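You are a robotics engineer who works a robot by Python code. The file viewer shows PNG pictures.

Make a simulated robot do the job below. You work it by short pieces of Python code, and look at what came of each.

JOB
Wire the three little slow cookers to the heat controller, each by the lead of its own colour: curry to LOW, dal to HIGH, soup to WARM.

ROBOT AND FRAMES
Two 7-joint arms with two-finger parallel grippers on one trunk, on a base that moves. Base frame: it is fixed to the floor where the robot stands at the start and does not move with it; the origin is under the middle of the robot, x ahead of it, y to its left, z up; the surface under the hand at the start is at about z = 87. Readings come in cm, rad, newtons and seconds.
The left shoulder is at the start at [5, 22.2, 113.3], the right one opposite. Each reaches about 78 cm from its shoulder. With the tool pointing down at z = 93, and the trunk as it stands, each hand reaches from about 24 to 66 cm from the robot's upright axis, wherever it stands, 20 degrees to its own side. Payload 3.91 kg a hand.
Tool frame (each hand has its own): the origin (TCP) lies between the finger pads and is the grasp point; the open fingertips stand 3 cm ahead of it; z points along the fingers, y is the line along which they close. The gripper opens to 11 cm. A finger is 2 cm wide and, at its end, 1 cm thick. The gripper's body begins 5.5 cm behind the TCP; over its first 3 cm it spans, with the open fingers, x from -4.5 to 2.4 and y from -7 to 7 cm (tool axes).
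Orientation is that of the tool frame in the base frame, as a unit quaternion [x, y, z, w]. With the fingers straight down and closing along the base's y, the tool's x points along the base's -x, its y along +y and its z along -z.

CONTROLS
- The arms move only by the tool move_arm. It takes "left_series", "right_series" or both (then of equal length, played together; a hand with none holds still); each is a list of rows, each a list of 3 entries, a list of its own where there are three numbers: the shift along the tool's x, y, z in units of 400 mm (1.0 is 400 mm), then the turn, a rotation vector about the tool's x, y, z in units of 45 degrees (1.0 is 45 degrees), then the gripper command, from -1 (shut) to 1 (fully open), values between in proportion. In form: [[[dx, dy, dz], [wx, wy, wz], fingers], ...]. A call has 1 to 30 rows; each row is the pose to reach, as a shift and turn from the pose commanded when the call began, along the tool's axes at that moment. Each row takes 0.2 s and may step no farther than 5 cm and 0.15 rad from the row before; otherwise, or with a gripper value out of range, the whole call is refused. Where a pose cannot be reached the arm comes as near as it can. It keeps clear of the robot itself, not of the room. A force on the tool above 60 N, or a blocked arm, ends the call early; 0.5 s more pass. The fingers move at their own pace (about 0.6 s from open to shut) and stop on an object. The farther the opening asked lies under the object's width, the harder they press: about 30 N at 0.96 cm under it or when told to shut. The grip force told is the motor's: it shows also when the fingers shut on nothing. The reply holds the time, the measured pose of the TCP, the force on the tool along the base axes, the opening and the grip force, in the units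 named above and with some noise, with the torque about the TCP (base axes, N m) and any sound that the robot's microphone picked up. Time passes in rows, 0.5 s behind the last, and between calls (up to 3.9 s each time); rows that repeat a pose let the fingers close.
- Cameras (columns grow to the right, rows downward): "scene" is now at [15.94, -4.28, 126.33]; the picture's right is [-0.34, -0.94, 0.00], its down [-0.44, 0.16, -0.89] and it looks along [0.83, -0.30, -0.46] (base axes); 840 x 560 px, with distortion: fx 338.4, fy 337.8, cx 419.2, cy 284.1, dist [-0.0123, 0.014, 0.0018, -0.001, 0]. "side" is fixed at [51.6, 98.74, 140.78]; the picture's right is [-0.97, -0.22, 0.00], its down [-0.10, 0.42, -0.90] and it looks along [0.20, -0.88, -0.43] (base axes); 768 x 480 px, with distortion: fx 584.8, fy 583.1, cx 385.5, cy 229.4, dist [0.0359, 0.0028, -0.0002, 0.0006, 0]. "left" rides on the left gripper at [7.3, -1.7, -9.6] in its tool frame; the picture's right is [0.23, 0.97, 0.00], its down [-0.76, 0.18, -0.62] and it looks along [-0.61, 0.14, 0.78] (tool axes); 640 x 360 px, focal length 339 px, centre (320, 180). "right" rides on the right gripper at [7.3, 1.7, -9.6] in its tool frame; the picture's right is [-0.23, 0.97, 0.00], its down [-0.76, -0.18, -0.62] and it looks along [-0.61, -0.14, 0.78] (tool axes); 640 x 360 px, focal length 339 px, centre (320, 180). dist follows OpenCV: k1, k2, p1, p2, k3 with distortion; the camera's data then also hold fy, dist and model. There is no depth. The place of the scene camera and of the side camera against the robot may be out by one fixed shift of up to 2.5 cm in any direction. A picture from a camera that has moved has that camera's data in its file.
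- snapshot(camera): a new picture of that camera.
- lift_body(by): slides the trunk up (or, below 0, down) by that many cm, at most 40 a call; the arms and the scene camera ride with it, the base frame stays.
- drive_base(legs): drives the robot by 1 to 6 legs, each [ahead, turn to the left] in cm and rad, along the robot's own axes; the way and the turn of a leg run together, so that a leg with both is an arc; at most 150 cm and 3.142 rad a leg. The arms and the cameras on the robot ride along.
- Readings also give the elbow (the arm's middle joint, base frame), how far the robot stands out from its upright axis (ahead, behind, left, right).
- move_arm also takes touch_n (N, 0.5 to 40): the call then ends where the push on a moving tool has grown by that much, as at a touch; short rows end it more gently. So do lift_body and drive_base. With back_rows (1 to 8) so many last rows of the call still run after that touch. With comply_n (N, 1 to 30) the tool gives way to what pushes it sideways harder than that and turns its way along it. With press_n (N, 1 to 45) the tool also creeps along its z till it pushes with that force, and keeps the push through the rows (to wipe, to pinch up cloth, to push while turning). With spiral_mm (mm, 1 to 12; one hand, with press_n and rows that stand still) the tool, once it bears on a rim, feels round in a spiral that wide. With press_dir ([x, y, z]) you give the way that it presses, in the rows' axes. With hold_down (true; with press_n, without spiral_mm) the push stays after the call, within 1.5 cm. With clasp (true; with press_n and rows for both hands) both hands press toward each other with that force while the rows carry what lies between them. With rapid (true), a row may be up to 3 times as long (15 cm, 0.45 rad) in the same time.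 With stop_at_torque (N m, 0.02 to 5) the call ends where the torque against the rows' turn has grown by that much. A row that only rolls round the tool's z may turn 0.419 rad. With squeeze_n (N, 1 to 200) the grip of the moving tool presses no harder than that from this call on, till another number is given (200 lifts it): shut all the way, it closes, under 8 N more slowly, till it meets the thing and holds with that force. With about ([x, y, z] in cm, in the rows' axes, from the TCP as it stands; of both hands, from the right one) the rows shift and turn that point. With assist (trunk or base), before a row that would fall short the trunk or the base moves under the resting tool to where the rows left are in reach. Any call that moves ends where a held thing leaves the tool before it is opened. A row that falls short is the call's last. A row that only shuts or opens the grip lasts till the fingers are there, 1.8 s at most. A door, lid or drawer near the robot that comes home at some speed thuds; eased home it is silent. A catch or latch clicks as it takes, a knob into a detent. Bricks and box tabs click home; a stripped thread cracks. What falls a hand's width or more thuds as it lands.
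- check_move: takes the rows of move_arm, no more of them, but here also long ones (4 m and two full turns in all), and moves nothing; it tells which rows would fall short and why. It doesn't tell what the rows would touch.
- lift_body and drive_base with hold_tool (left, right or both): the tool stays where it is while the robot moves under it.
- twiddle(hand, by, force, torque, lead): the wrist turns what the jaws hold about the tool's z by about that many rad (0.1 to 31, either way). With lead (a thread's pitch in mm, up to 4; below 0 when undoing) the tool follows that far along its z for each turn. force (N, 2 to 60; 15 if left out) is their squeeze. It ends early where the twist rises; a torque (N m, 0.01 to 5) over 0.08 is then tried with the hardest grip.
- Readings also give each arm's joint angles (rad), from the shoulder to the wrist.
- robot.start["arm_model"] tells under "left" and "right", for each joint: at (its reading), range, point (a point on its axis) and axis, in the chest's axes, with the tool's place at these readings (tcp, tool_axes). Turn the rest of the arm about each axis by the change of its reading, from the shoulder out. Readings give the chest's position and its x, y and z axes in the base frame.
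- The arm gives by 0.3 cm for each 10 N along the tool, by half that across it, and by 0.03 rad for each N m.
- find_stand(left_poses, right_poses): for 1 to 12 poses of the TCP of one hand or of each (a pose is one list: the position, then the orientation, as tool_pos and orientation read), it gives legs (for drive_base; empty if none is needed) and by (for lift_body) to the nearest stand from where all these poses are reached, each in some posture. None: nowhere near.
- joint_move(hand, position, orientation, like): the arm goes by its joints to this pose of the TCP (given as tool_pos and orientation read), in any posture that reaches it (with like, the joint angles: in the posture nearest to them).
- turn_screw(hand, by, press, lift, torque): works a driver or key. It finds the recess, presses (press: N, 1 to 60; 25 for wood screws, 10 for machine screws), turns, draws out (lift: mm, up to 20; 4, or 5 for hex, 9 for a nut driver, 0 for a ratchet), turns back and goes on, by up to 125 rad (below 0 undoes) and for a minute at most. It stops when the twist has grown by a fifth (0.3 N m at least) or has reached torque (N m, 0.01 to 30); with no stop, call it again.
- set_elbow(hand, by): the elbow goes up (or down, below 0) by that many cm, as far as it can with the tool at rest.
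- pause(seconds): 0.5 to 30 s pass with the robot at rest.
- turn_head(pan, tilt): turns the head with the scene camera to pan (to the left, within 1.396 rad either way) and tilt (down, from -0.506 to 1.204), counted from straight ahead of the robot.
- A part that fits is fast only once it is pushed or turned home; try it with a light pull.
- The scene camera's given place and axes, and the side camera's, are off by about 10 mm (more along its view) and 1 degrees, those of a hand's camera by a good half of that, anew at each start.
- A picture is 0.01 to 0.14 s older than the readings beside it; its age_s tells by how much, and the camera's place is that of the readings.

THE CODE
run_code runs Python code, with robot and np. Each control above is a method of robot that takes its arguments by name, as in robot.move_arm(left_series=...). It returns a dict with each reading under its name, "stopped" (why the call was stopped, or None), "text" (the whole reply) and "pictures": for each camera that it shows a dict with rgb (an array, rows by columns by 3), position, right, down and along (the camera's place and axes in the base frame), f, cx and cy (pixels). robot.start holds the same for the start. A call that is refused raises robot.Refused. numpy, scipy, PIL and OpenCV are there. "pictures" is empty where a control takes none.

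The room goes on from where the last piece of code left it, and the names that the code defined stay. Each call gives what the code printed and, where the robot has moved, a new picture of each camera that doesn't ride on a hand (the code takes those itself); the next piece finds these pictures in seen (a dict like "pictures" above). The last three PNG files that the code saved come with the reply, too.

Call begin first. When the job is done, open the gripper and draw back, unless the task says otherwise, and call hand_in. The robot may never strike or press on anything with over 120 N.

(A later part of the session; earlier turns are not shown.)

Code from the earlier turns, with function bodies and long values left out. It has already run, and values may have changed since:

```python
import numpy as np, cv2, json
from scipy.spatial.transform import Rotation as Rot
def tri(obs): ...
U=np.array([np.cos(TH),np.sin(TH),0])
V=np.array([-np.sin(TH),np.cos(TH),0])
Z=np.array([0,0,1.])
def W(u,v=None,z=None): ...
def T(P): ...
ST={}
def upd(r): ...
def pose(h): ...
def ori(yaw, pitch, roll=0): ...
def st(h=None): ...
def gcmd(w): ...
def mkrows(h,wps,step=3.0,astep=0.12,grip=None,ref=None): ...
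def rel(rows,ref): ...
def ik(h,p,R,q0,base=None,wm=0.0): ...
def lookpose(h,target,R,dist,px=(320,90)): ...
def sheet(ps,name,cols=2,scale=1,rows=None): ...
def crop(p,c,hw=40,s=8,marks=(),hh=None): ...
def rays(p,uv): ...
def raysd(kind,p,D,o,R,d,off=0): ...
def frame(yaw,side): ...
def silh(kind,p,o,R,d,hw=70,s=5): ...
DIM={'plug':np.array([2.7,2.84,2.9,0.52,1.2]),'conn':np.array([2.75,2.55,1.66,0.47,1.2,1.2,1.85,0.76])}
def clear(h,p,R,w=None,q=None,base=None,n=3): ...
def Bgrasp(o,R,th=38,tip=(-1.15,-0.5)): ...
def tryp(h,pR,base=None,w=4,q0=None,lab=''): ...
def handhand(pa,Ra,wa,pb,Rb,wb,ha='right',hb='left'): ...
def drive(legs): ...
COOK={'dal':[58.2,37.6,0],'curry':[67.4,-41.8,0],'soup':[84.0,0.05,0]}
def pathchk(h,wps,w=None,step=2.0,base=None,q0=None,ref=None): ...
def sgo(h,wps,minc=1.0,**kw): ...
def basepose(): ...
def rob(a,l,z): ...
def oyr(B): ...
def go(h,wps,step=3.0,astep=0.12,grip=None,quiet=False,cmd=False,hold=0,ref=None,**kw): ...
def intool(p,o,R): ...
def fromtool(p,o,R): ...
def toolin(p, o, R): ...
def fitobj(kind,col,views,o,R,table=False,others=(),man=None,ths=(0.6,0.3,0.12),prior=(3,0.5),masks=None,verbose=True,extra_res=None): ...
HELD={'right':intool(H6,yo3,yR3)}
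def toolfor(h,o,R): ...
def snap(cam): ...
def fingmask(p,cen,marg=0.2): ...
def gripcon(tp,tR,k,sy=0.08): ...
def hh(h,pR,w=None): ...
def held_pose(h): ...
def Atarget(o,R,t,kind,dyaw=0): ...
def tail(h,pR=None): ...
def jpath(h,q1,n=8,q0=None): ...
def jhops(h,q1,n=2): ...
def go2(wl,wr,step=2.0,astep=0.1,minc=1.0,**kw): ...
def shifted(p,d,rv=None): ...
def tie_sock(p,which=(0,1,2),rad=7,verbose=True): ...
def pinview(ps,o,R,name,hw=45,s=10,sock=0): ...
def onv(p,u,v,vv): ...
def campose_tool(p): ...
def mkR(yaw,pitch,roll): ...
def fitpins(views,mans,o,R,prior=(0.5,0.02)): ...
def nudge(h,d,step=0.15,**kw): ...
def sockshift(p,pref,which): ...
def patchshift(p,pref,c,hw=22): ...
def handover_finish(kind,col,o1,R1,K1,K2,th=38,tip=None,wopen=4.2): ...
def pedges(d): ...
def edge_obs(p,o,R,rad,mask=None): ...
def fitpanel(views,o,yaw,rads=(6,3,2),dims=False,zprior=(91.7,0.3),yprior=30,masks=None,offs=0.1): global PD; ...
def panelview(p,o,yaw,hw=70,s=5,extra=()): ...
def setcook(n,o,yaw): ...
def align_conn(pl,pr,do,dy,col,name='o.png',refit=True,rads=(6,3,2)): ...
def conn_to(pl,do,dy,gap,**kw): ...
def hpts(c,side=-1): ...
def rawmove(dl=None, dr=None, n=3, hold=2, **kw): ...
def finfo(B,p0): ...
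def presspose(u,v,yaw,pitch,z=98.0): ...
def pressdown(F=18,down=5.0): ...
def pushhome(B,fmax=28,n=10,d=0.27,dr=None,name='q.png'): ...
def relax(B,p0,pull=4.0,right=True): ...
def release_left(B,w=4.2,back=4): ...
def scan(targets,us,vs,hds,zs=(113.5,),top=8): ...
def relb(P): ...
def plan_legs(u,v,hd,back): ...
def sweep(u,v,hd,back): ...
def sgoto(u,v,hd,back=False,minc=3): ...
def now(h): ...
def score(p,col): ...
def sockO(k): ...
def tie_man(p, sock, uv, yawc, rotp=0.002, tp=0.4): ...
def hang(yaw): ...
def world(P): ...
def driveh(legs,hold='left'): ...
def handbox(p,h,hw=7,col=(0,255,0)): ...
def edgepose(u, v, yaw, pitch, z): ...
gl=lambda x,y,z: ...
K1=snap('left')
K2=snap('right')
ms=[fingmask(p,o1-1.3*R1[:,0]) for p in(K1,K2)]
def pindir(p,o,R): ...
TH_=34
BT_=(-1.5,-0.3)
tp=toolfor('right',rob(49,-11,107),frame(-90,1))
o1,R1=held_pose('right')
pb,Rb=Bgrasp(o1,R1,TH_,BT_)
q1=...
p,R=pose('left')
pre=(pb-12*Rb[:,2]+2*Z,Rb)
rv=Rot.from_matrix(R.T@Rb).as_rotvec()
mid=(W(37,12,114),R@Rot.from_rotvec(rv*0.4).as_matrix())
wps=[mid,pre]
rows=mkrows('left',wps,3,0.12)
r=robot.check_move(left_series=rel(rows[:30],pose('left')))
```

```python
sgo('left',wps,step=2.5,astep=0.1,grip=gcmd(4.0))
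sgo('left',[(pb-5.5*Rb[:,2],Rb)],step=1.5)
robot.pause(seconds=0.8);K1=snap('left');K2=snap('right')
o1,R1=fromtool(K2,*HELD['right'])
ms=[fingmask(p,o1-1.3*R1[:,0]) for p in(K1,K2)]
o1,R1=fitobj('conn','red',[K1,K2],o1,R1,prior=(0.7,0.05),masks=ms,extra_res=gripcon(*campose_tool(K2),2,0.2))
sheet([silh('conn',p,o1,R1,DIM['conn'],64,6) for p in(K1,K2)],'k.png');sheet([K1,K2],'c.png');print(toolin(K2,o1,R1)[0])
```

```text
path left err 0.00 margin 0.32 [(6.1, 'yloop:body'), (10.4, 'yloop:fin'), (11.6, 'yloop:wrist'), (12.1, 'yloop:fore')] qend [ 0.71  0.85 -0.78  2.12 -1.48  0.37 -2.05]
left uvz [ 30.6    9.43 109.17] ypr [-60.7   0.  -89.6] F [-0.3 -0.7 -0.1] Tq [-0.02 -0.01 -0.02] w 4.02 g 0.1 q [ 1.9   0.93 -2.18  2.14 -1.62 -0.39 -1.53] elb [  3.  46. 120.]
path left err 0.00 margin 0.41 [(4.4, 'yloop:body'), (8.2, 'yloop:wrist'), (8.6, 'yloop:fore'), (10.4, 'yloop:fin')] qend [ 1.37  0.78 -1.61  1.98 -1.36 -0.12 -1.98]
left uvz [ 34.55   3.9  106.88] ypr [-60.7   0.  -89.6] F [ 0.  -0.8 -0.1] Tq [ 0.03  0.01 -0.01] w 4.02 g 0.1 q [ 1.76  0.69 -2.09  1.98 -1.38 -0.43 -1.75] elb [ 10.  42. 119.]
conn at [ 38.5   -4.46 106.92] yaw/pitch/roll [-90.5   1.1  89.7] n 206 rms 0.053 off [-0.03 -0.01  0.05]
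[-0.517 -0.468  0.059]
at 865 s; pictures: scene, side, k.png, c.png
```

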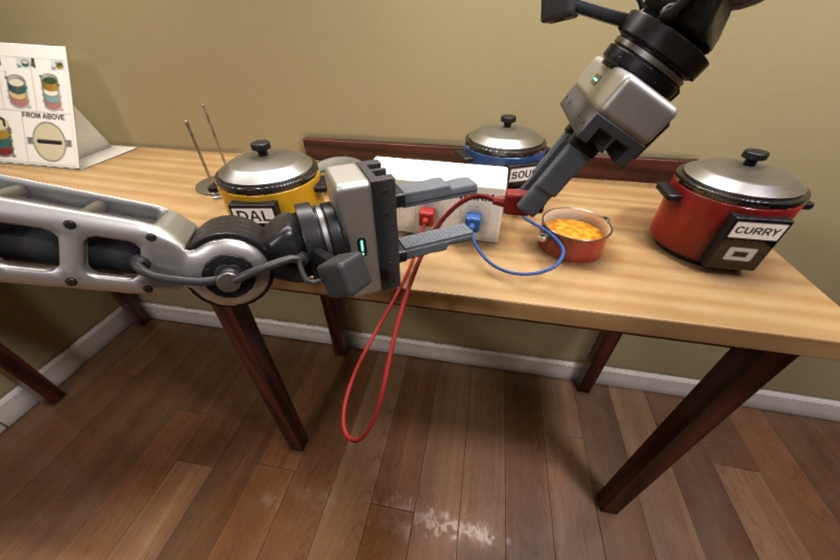

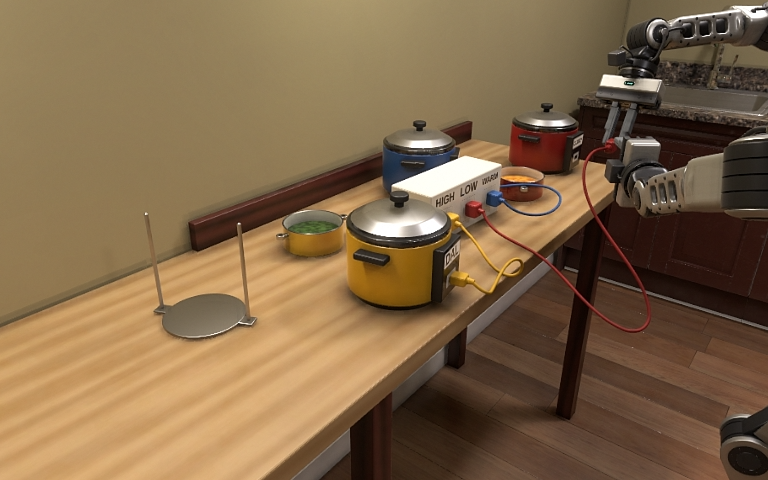

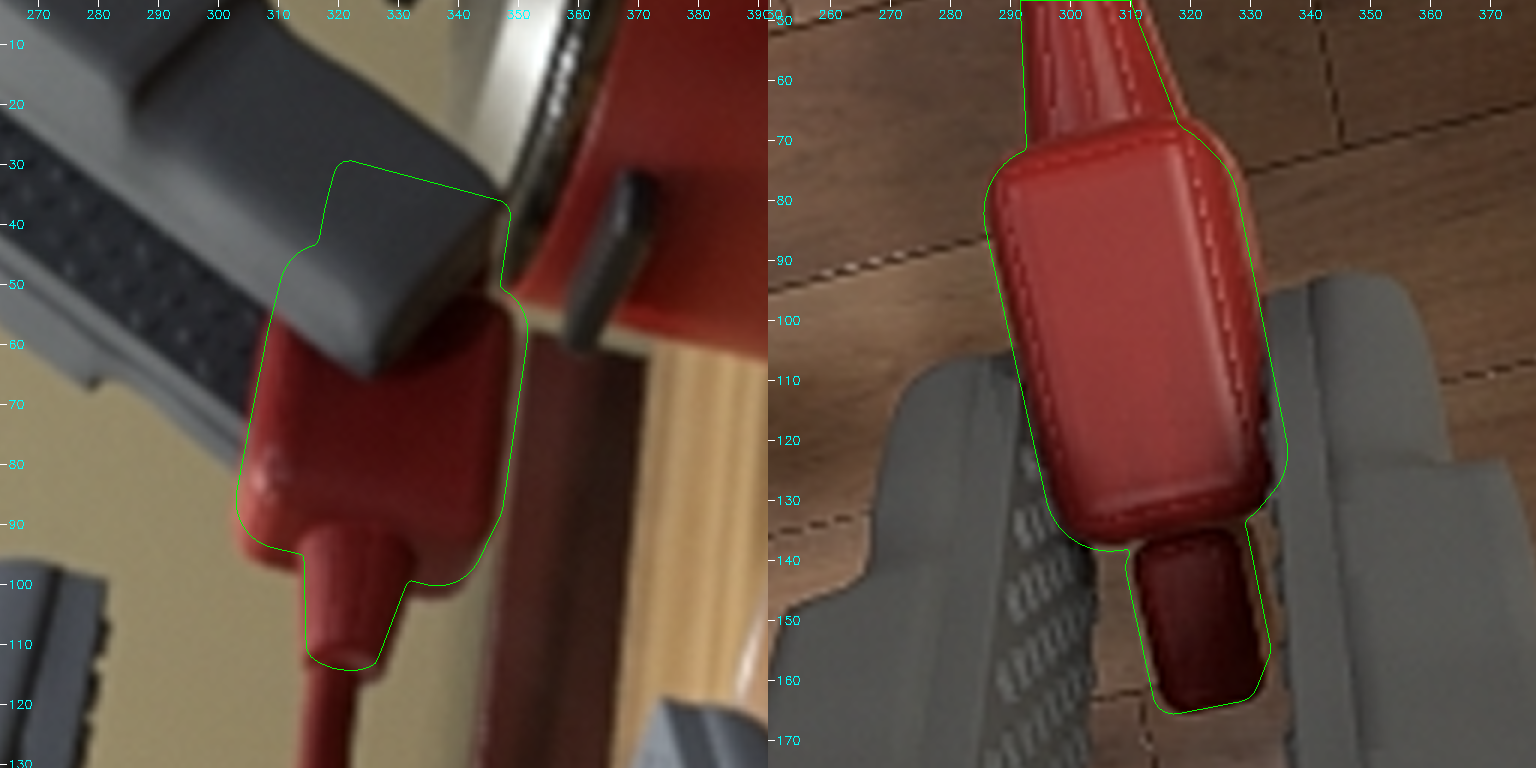

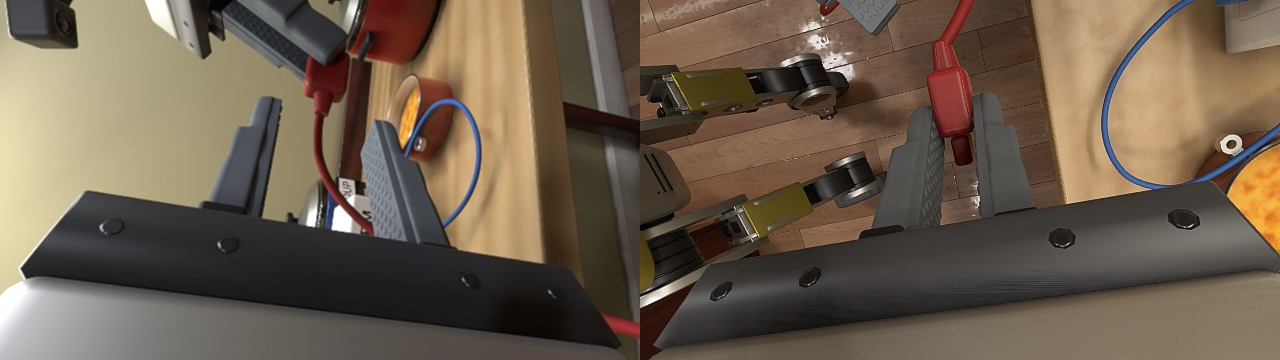

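```python
K9,K10,o3,R3=handover_finish('conn','red',o1,R1,K1,K2,th=34,tip=(-1.52,-0.3),wopen=4.0)
sheet([K9,K10],'c.png')
```

```text
gap (np.float64(0.36), np.float64(6.34))
left uvz [ 36.06   1.34 106.91] ypr [-174.1  177.6  -88.8] F [-0.1 -0.   0.2] Tq [-0.    0.03  0.02] w 4.02 g 0.1 q [ 1.77  0.58 -2.08  1.9  -1.3  -0.42 -1.8 ] elb [ 12.  39. 119.]
conn at [ 38.59  -4.48 107.05] yaw/pitch/roll [-90.5  -0.3  89.6] n 247 rms 0.051 off [ 0.04 -0.07  0.1 ]
left uvz [ 37.28  -0.62 106.79] ypr [-72.1   0.1 -89.6] F [-0.   0.3 -0.7] Tq [0.01 0.02 0.02] w 4.02 g 0.1 q [ 1.74  0.51 -2.06  1.84 -1.26 -0.44 -1.81] elb [ 13.  38. 119.]
left uvz [ 37.26  -0.62 106.76] ypr [-82.6   0.2 -89.6] F [-0.5 -0.3  0.3] Tq [ 0.08  0.02 -0.02] w 2.31 g 29.1 q [ 1.74  0.51 -2.06  1.84 -1.26 -0.44 -1.81] elb [ 13.  38. 119.]
right uvz [ 38.63  -5.49 109.24] ypr [89.6 61.8 -0.2] F [ 0.7 -0.3  0.3] Tq [-0.01  0.    0.  ] w 1.59 g 29.6 q [ 2.13  0.7  -2.02  1.6  -0.85  1.1  -0.67] elb [ 21. -37. 127.]
base uv [-11.5  -2.6] hd 10.4 chest z 115.17 out [54.4, 29.3, 42.0, 47.2] t 870.0
right uvz [ 38.67  -7.61 113.18] ypr [89.5 61.7 -0.2] F [-0.3  0.1  0.4] Tq [-0.01 -0.03 -0.01] w 3.09 g 0.0 q [ 2.19  0.74 -1.98  1.56 -0.82  1.22 -0.69] elb [ 20. -38. 128.]
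conn at [ 38.71  -4.54 107.1 ] yaw/pitch/roll [-88.8  -0.1  89.4] n 196 rms 0.052 off [ 0.08 -0.09  0.01]
(array([-1.427, -0.131, -0.414]), array([[ 0.534,  0.001,  0.845],
       [-0.001, -1.   ,  0.002],
       [ 0.845, -0.002, -0.535]]))
at 874 s; pictures: scene, side, k.png, c.png
```

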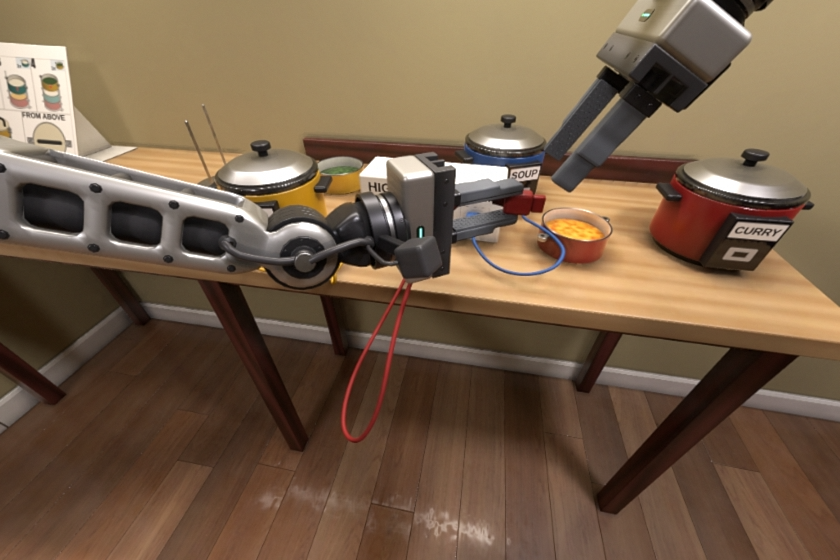

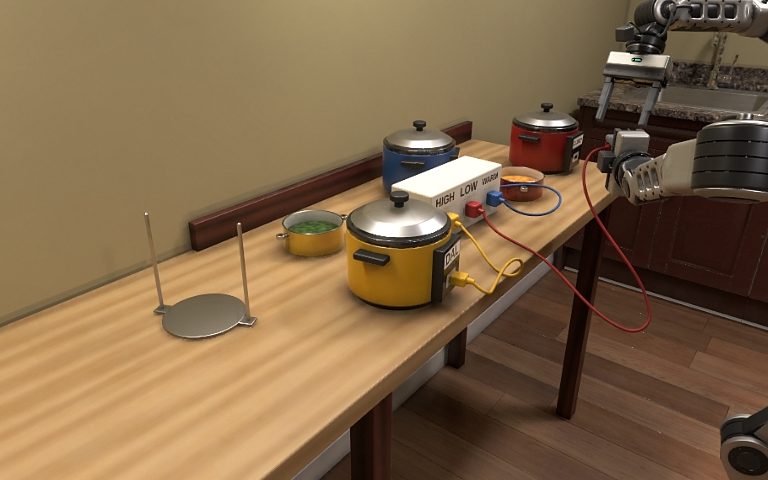

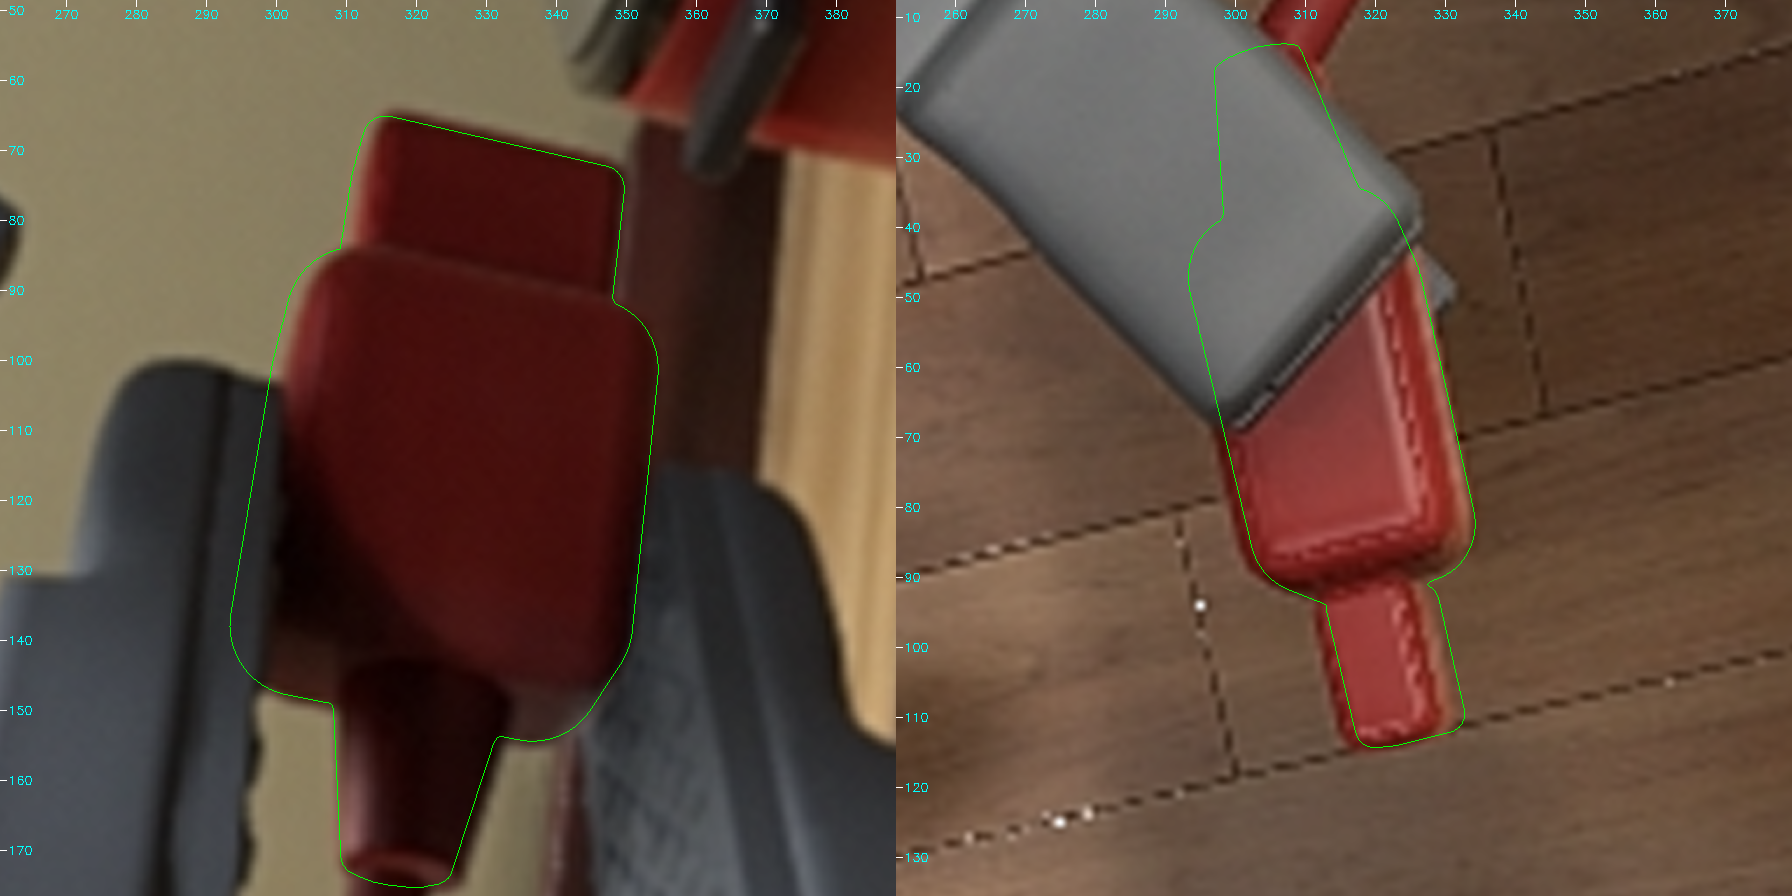

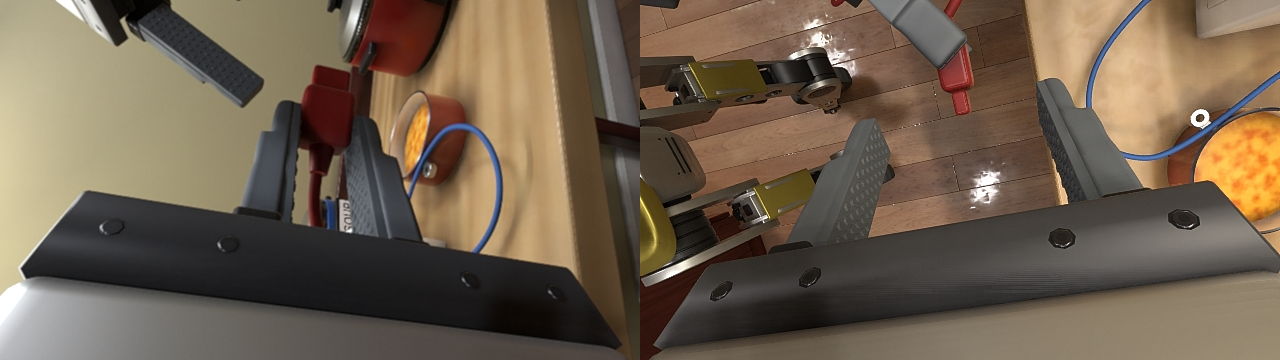

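```python
a,B=HELD['left'];a=a.copy();a[1]=0.05*np.sign(a[1]);HELD['left']=(a,B)
sgo('right',[(rob(46,-28,120),ori(80,50))],step=3,grip=gcmd(5))
p,R=pose('left');tgt=(rob(46,6,110),ori(0,42));rv=Rot.from_matrix(R.T@tgt[1]).as_rotvec()
mid=((p+tgt[0])/2+2*U,R@Rot.from_rotvec(rv*0.5).as_matrix())
sgo('left',[mid,tgt],step=2,astep=0.09)
co=W(58.5,-41.8,91.7);Bc=frame(0,0)
tI=toolfor('left',co,Bc);tB=toolfor('left',co-5*Bc[:,0]+6*Z,Bc)
scC=lookpose('right',co-0.8*Bc[:,0],ori(82,14),27,(385,55));pkC=edgepose(68.3,-41.6,72,60,105.5)
print(clear('right',*scC,5),handhand(*scC,5,*toolfor('left',co-3*Bc[:,0],Bc),2.3,'right','left'),handhand(*pkC,0,*tI,2.3,'right','left'))
qL=np.array([1.2,0.4,-1.5,1.9,0.4,-1.4,-1.8]);qR=np.array([1.2,0.7,-1.2,1.5,-1.2,1.0,-0.6])
scan([('left',tI,2.3,qL),('left',tB,2.3,qL),('right',scC,5,qR),('right',pkC,0,qR)],[1,4,7],[-42,-37,-32],[-15,-7,0],zs=(115,),top=12)
```

```text
path right err 0.00 margin 0.48 [(16.5, 'bloop:fin'), (21.3, 'bloop:body'), (23.4, 'ctrl:fin'), (24.0, 'table:fin')] qend [ 1.95  1.14 -1.43  1.53 -0.95  1.52 -0.66]
right uvz [ 38.63 -21.73 120.18] ypr [80.  49.8  0.1] F [ 0.4 -0.9  0.6] Tq [0.   0.   0.01] w 4.99 g 0.0 q [ 2.32  1.12 -1.92  1.53 -0.78  1.4  -0.77] elb [ 13. -47. 125.]
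path left err 0.00 margin 0.31 [(6.1, 'yloop:body'), (8.0, 'yloop:fore'), (8.0, 'yloop:wrist'), (12.0, 'yloop:fin')] qend [ 1.92  0.59 -1.66  2.15  1.04 -1.36 -1.67]
left uvz [ 32.62  11.68 110.04] ypr [ 0.5 41.9 -0.1] F [-0.6 -1.1 -0.1] Tq [ 0.02 -0.04  0.01] w 2.31 g 29.9 q [ 2.    0.59 -1.72  2.15  1.07 -1.32 -1.64] elb [ 10.  39. 126.]
[(7.6, 'table:body'), (8.6, 'table:fin'), (8.8, 'curry:fin')] (np.float64(3.35), np.float64(3.35)) (np.float64(14.08), np.float64(10.11))
(np.float64(0.36), 6.1, (7, -37, 0, 115))
(np.float64(0.33), 6.1, (7, -42, 0, 115))
(np.float64(0.27), 5.7, (7, -32, 0, 115))
(np.float64(0.18), 7.0, (7, -32, -7, 115))
(np.float64(0.15), 7.9, (4, -32, 0, 115))
(np.float64(0.1), 7.2, (7, -37, -7, 115))
(np.float64(0.07), 7.9, (4, -37, 0, 115))
(np.float64(-0.1), 5.2, (7, -42, -7, 115))
(np.float64(-0.15), 8.3, (4, -42, 0, 115))
at 881 s; pictures: scene, side
```

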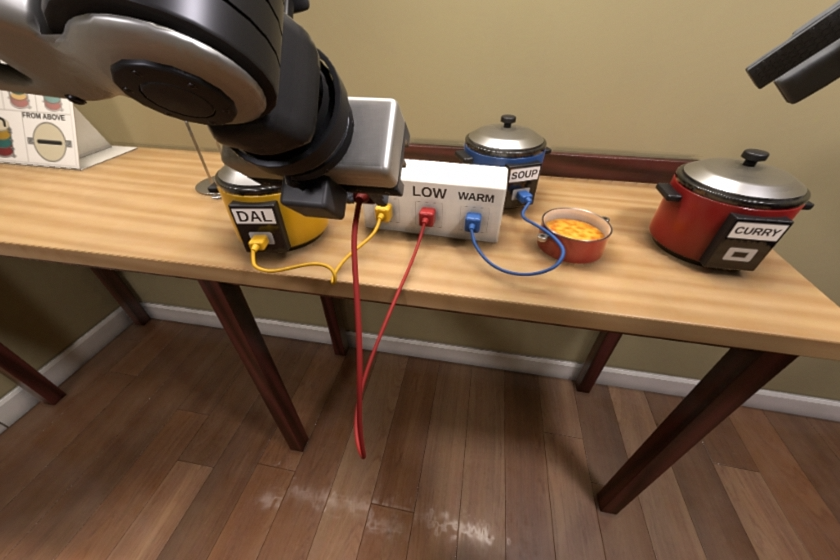

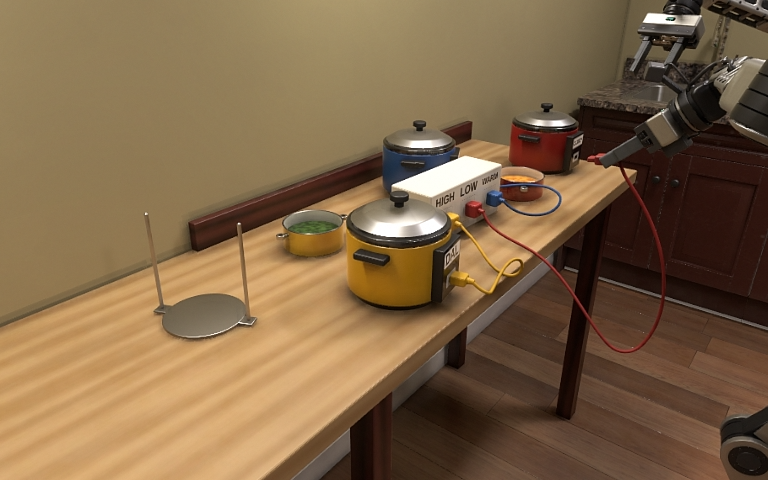

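```python
z=ST['chest position'][2]
def relp(b,a,l,zz): 
    c,s=np.cos(np.radians(b[2])),np.sin(np.radians(b[2]));return W(b[0]+c*a-s*l,b[1]+s*a+c*l,zz)
b1=(-20.3,-4.2,-50,z);b2=(2.8,-31.8,-50,z)
q=np.array(ST['left_joint angles'])
hl=lambda b:(relp(b,39,31,108),ori(b[2]+12,62))
q=tryp('left',hl(b1),b1,2.3,q);H_=hl(b2);q=tryp('left',H_,b2,2.3,q)
for b in [(2.8,-31.8,-30,z),(2.8,-31.8,-15,z),(8.6,-33.3,-15,z),(8.6,-33.3,0,z)]: q=tryp('left',H_,b,2.3,q)
```

```text
left [ 28.5 -14.1 108. ] [-38.  62.   0.] q [ 1.85  1.36 -1.48  2.29  1.41 -1.59 -2.03] err 0.00 m 0.22 elb [ 27.  19. 118.] [(15.7, 'yloop:fore'), (15.7, 'yloop:upper'), (19.3, 'bloop:fin')]
 left [ 51.6 -41.7 108. ] [-38.  62.   0.] q [ 1.83  1.36 -1.46  2.29  1.41 -1.6  -2.03] err 0.00 m 0.22 elb [ 50.  -9. 118.] [(7.3, 'curry:fin'), (13.7, 'curry:body'), (15.4, 'bloop:upper')]
 left [ 51.6 -41.7 108. ] [-38.  62.   0.] q [ 1.88  0.83 -1.61  2.    1.42 -1.41 -2.09] err 0.00 m 0.52 elb [ 46.  -8. 122.] [(7.3, 'curry:fin'), (13.7, 'curry:body'), (16.7, 'curry:cam')]
 left [ 51.6 -41.7 108. ] [-38.  62.   0.] q [ 1.85  0.46 -1.6   1.74  1.45 -1.31 -2.22] err 0.00 m 0.69 elb [ 42.  -8. 123.] [(7.3, 'curry:fin'), (13.7, 'curry:body'), (16.7, 'curry:cam')]
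 left [ 51.6 -41.7 108. ] [-38.  62.   0.] q [ 1.91  0.51 -1.62  1.97  1.46 -1.33 -2.03] err 0.00 m 0.54 elb [ 47.  -7. 124.] [(7.3, 'curry:fin'), (13.7, 'curry:body'), (16.7, 'curry:cam')]
 left [ 51.6 -41.7 108. ] [-38.  62.   0.] q [ 1.87  0.19 -1.58  1.73  1.48 -1.27 -2.2 ] err 0.00 m 0.59 elb [ 42.  -8. 124.] [(7.3, 'curry:fin'), (13.7, 'curry:body'), (16.7, 'curry:cam')]
at 881 s; pictures: none, as the robot has not moved
```

```python
sgo('left',[(rob(49,2,108),ori(0,60))],step=2)
r=drive([[-9,0]]);assert not r['stopped']
r=driveh([[0,np.radians(-30)]]);assert not r['stopped'];b=basepose()
sgo('left',[hl(b)],step=2)
r=drive([[0,np.radians(-50-basepose()[2])],[18,0]]);assert not r['stopped'];st()
upd(robot.turn_head(pan=0.9,tilt=0.75))
```

```text
path left err 0.00 margin 0.48 [(11.6, 'yloop:fin'), (14.7, 'bloop:fin'), (15.0, 'yloop:body'), (19.7, 'table:fin')] qend [ 1.91  0.38 -1.66  1.76  1.39 -1.36 -1.9 ]
left uvz [ 36.21   8.07 107.97] ypr [-0.3 60.   0.3] F [ 0.1 -0.  -0.2] Tq [-0.01  0.04  0.  ] w 2.31 g 29.7 q [ 1.94  0.38 -1.7   1.76  1.42 -1.32 -1.91] elb [ 14.  34. 125.]
path left err 0.00 margin 0.23 [(10.7, 'yloop:fin'), (18.1, 'yloop:body'), (21.7, 'bloop:fin'), (22.4, 'yloop:cam')] qend [ 1.85  1.35 -1.48  2.28  1.41 -1.6  -2.03]
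left uvz [ 26.84  11.91 108.22] ypr [-7.3 61.9 -0.1] F [ 0.4  0.7 -1.1] Tq [ 0.03 -0.01  0.04] w 2.31 g 30.1 q [ 2.09  1.34 -1.74  2.28  1.44 -1.55 -2.01] elb [  8.  40. 119.]
left uvz [ 40.1  -28.07 108.26] ypr [-38.2  61.9  -0. ] F [-0.6  0.4 -0.9] Tq [ 0.03 -0.02 -0.02] w 2.31 g 30.4 q [ 2.09  1.34 -1.74  2.28  1.44 -1.54 -2.02] elb [ 38.   5. 119.]
right uvz [ -0.32 -71.04 120.1 ] ypr [19.7 49.8  0. ] F [ 0.4 -0.   0.1] Tq [0.03 0.   0.  ] w 4.99 g 0.0 q [ 2.3   1.12 -1.9   1.53 -0.78  1.41 -0.76] elb [-35. -62. 125.]
base uv [ -8.8 -18. ] hd -49.7 chest z 115.3 out [50.7, 29.3, 57.1, 54.5] t 893.0
at 895 s; pictures: scene, side
```

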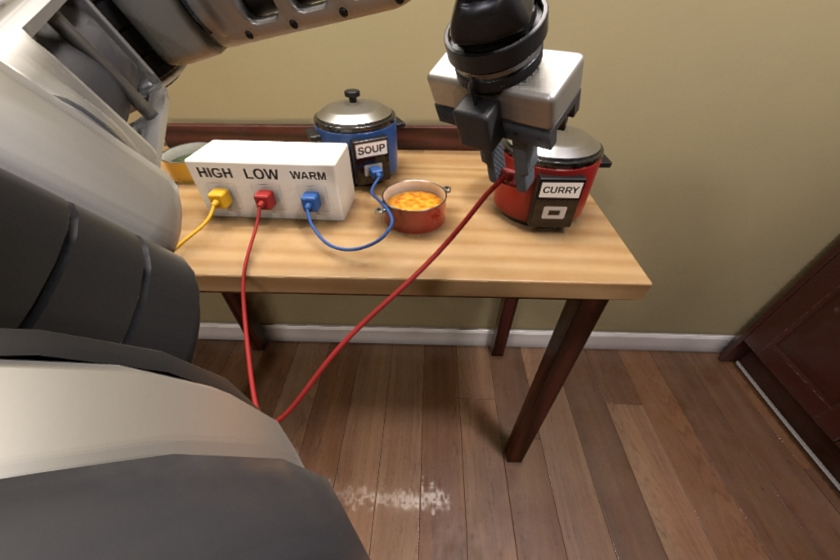

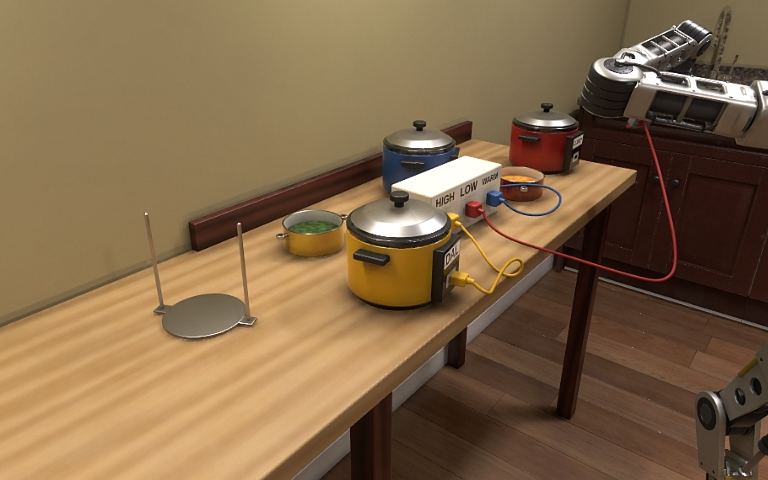

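```python
r=drive([[17,0]]);assert not r['stopped']
r=driveh([[0,np.radians(35)],[6,0],[0,np.radians(15)]]);assert not r['stopped']
upd(robot.turn_head(pan=0.1,tilt=0.75));st()
sgo('left',[toolfor('left',co-7*Bc[:,0]+7*Z,Bc)],step=1.5)
hi=(scC[0]+8*Z-3*V,ori(82,22));print(hh('right',hi));sgo('right',[hi],step=3)
robot.pause(seconds=0.5);A1=snap('left');A2=snap('right');sheet([A1,A2],'c.png',1,1.5)
```

```text
left uvz [ 51.   -41.16 108.33] ypr [-38.   61.8  -0. ] F [-0.6 -0.6  0.1] Tq [ 0.01  0.   -0.03] w 2.31 g 30.3 q [ 1.91  0.18 -1.61  1.72  1.51 -1.24 -2.2 ] elb [ 41.  -7. 125.]
right uvz [ 54.09 -60.36 120.14] ypr [69.7 49.9  0. ] F [0.1 0.  0.1] Tq [ 0.03 -0.02  0.03] w 4.99 g 0.0 q [ 2.27  1.13 -1.86  1.53 -0.8   1.42 -0.75] elb [ 24. -81. 124.]
base uv [  8.3 -32.3] hd -0.0 chest z 115.19 out [50.7, 29.3, 30.2, 54.6] t 907.6
path left err 0.00 margin 0.22 [(7.5, 'curry:fin'), (10.3, 'table:fin'), (12.8, 'table:body'), (14.7, 'curry:body')] qend [ 1.83 -0.18 -1.9   1.91  0.83 -1.68 -0.97]
left uvz [ 47.54 -41.8   99.97] ypr [-0.1 32.1 -0.4] F [ 0.1 -0.3  0.6] Tq [0.01 0.   0.01] w 2.31 g 30.1 q [ 1.85 -0.19 -1.92  1.92  0.84 -1.67 -0.95] elb [ 41. -18. 122.]
(np.float64(7.56), np.float64(7.56))
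path right err 0.00 margin 0.55 [(12.2, 'curry:fin'), (16.2, 'table:fin'), (17.2, 'table:body'), (17.3, 'curry:body')] qend [ 1.02  1.33 -1.    1.68 -0.56  1.17 -1.35]
right uvz [ 51.14 -58.86 105.37] ypr [81.9 22.  -0. ] F [-0.1  0.4  0.3] Tq [ 0.02 -0.    0.02] w 4.99 g 0.1 q [ 1.74  1.36 -1.87  1.7  -0.35  1.09 -1.52] elb [ 21. -83. 116.]
at 912 s; pictures: scene, side, c.png
```

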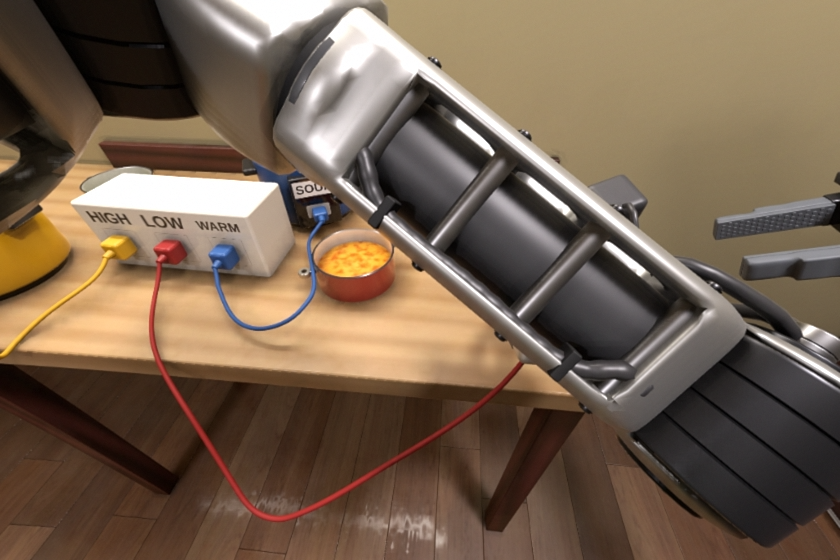

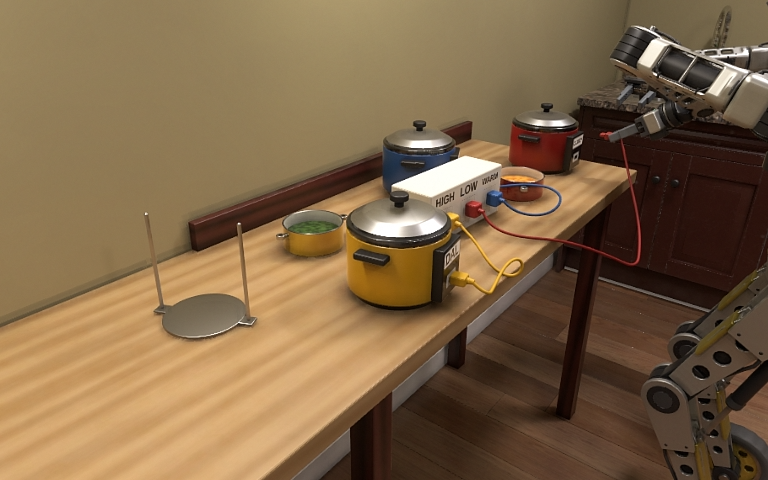

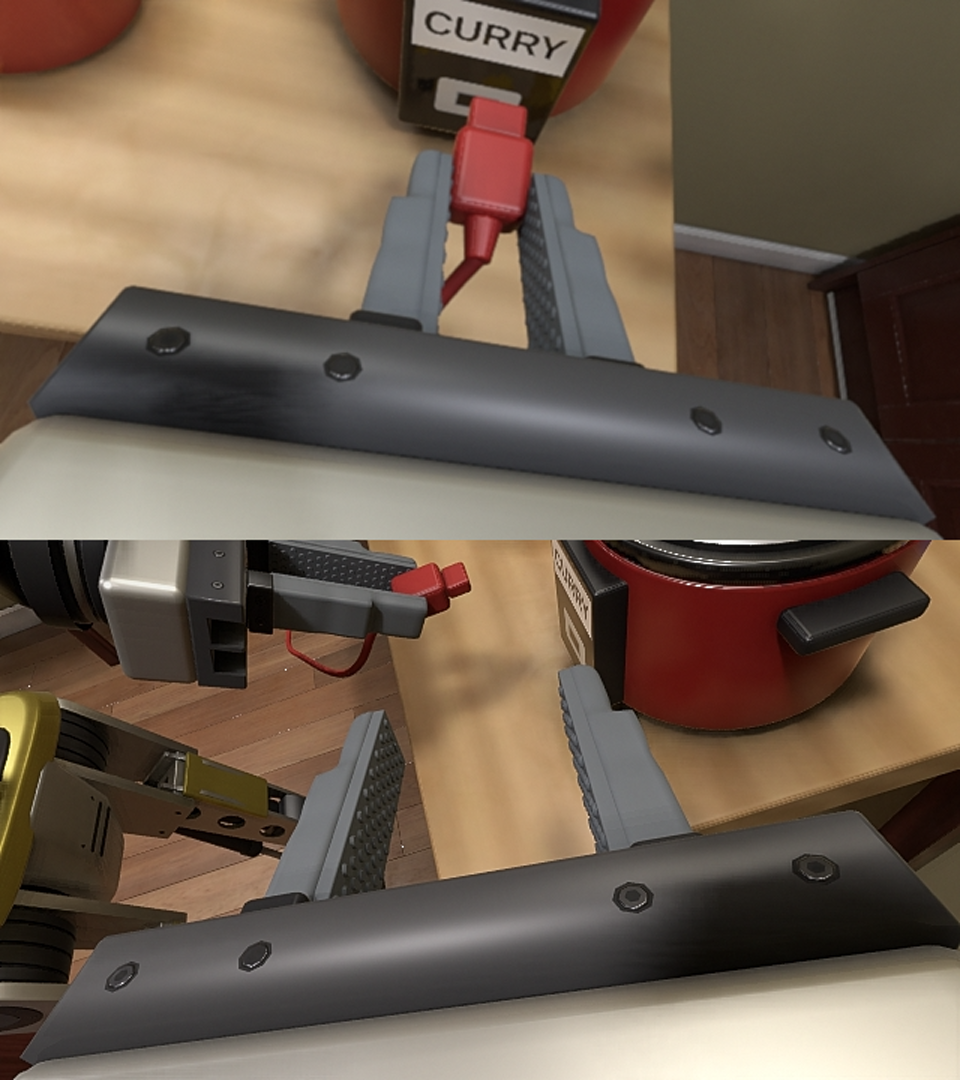

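```python
c0,e=tri([(A1,478/1.5,102/1.5),(A2,575/1.5,96/1.5)]);print(T(c0),e)
o,R=fromtool(A1,*HELD['left'])
mk=[lambda ol,p=p: (raysd('conn',p,rays(p,ol),o,R,DIM['conn'])>0.25)&fingmask(p,c0)(ol) for p in(A1,A2)]
do,dy,_=fitpanel([A1,A2],c0,0,rads=(8,5,3,2),masks=mk,offs=0.3)
OFFP=0.02
do,dy,A1t,A2t=align_conn(A1,A2,do,dy,'red',rads=(3,2))
sheet([panelview(p,do,dy,70,5) for p in(A1t,A2t)],'k.png');setcook('curry',do,dy);print(COOK['curry'])
```

```text
[ 58.478 -41.617  91.787] [0.11, 0.11]
panel [ 58.3  -41.54  91.84] yaw 0.7 n [55, 77] px 0.21 off [[-0.15  0.23  0.05]]
panel [ 58.29 -41.54  91.84] yaw 0.7 n [55, 77] px 0.21 off [[-0.15  0.24  0.05]]
conn at [ 51.61 -41.63  98.79] yaw/pitch/roll [-0.4 -0.5  0.5] n 188 rms 0.048 off [ 0.02 -0.01  0.01]
in hand [-1.405 -0.081 -0.469]
nose tip in inlet frame [-5.5  -0.03  6.96] angles [-1.1 -0.5  0.5]
[np.float64(67.59158479676424), np.float64(-41.425004526748296), np.float64(0.7121200866779602)]
at 912 s; pictures: o.png, k.png
```

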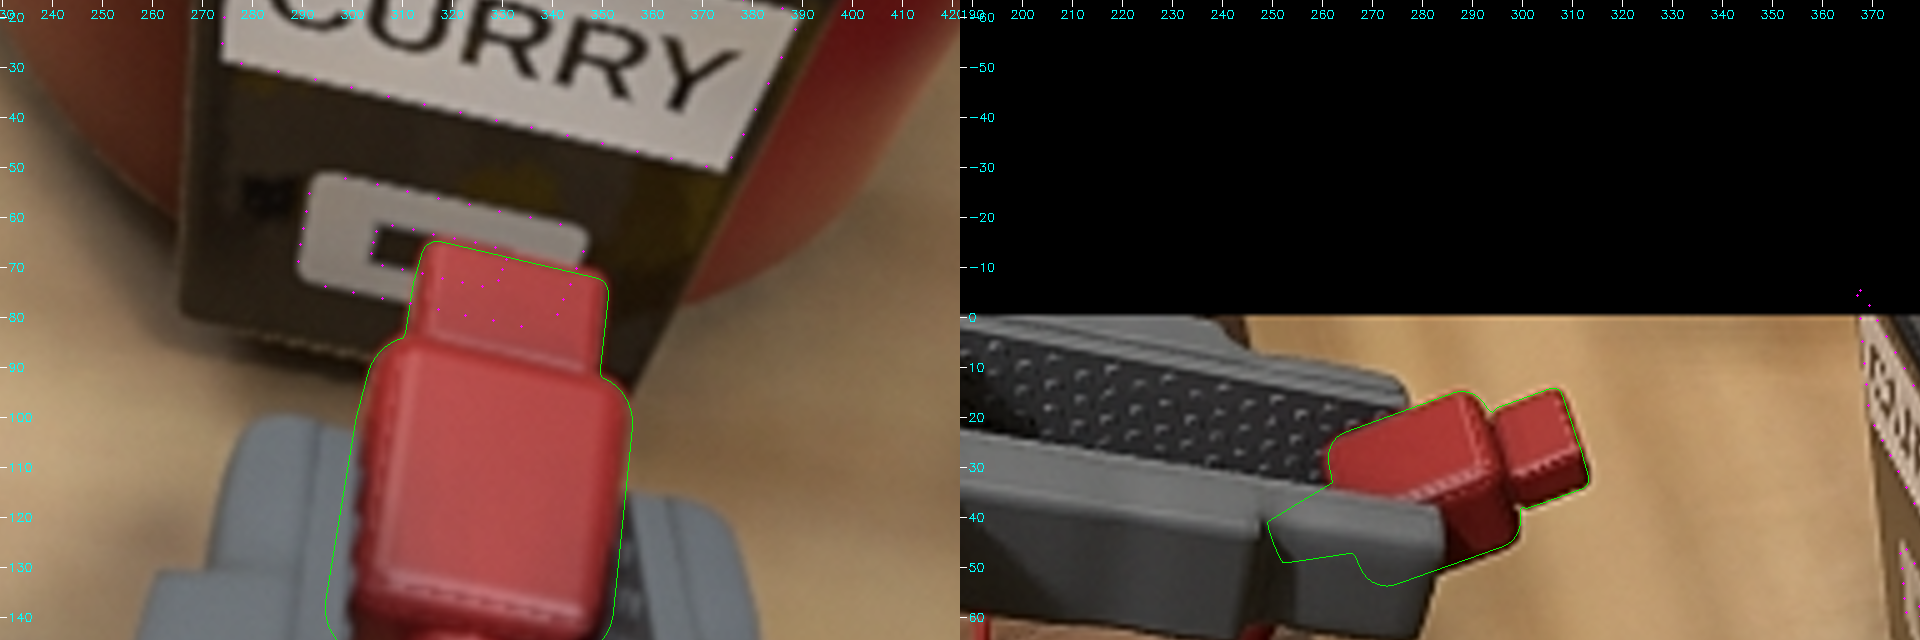

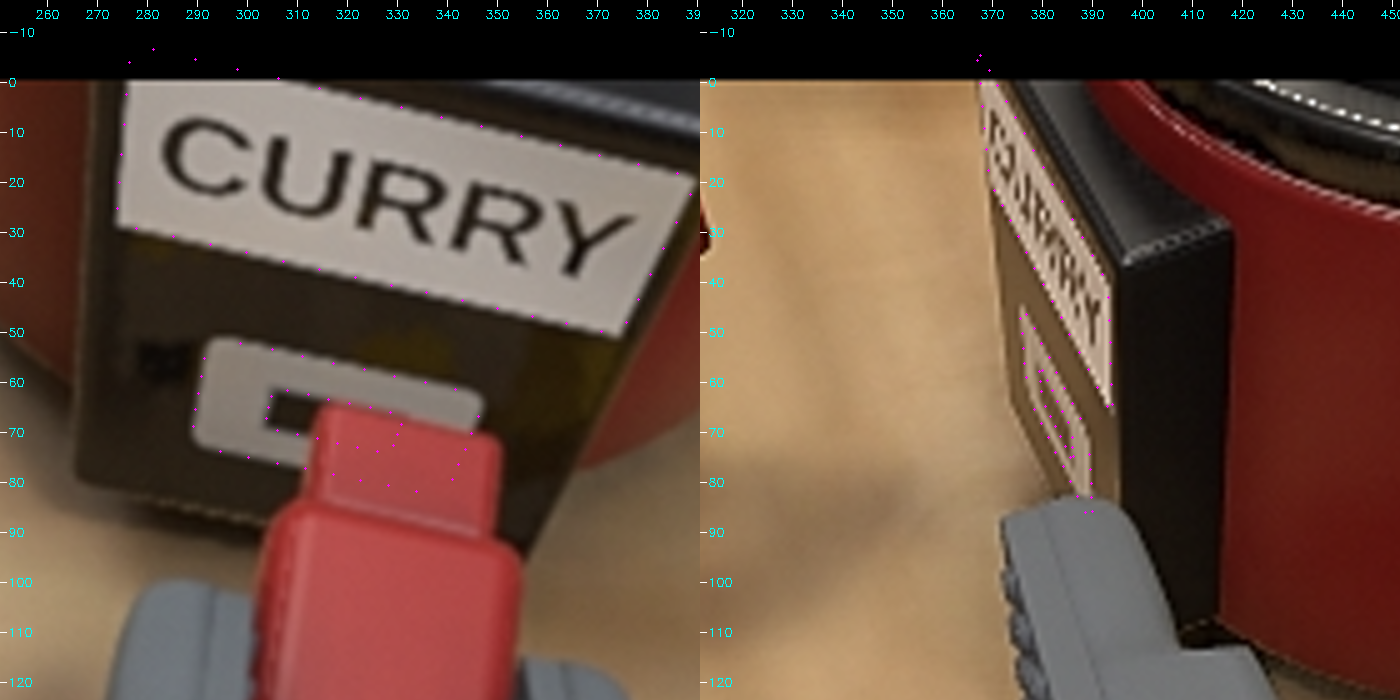

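```python
Bc=frame(dy,0);do[2]=91.75
r=go('left',[toolfor('left',do-3.5*Bc[:,0]+2*Z,Bc),toolfor('left',do-2.7*Bc[:,0],Bc)],ref=campose_tool(A1t),step=0.8,touch_n=3);assert not r['stopped']
scC=lookpose('right',do-0.8*Bc[:,0],ori(82,15),27,(385,58));print(hh('right',scC));sgo('right',[scC],step=1.5,grip=gcmd(7))
robot.pause(seconds=0.5);A3=snap('left');A4=snap('right')
do,dy,A3t,A4t=align_conn(A3,A4,do,dy,'red',rads=(8,4,2));Bc=frame(dy,0)
conn_to(A3t,do,dy,0.35)
robot.pause(seconds=0.5);A5=snap('left');A6=snap('right')
do,dy,A5t,A6t=align_conn(A5,A6,do,dy,'red',rads=(5,3,2))
sheet([crop(A5,(333,75),45,10),crop(A6,(388,56),30,15)],'k.png')
```

```text
left uvz [ 51.43 -41.92  92.76] ypr [ 1.4 32.7  0.4] F [ 0.8 -1.1  0.9] Tq [-0.02 -0.01 -0.06] w 2.31 g 29.6 q [ 1.7  -0.22 -2.08  1.74  0.71 -1.53 -0.92] elb [ 42. -18. 118.]
(np.float64(2.8), np.float64(2.78))
path right err 0.00 margin 0.82 [(8.0, 'curry:fin'), (8.1, 'table:body'), (9.0, 'table:fin'), (12.3, 'curry:body')] qend [ 0.61  1.19 -0.77  1.67 -0.57  1.07 -1.53]
right uvz [ 50.96 -55.17  97.89] ypr [82.2 15.  -0.1] F [-0.4  0.2  0.8] Tq [0.03 0.   0.01] w 6.99 g 0.1 q [ 1.48  1.27 -1.88  1.68 -0.12  0.96 -1.88] elb [ 23. -83. 114.]
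panel [ 58.43 -41.56  91.55] yaw 0.7 n [50, 59] px 0.25 off [[ 0.23  0.3  -0.17]]
conn at [ 55.54 -41.71  91.65] yaw/pitch/roll [ 1.3 -3.7 -0.4] n 185 rms 0.048 off [ 0.02 -0.    0.02]
in hand [-1.513 -0.079 -0.367]
nose tip in inlet frame [-1.71 -0.1   0.18] angles [ 0.6 -3.7 -0.4]
left uvz [ 52.81 -41.55  93.02] ypr [ 0.4 36.8  0.1] F [0.3 0.1 0.7] Tq [ 0.    0.04 -0.02] w 2.31 g 30.4 q [ 1.7  -0.17 -2.06  1.7   0.75 -1.45 -1.  ] elb [ 42. -17. 119.]
panel [ 58.55 -41.64  91.67] yaw 0.8 n [46, 36] px 0.24 off [[0.31 0.09 0.04]]
conn at [ 57.   -41.58  91.61] yaw/pitch/roll [ 0.5 -0.9 -0.2] n 195 rms 0.050 off [ 0.03 -0.01  0.02]
in hand [-1.561 -0.059 -0.227]
nose tip in inlet frame [-0.37  0.07 -0.05] angles [-0.3 -0.9 -0.2]
at 920 s; pictures: scene, side, o.png, k.png
```

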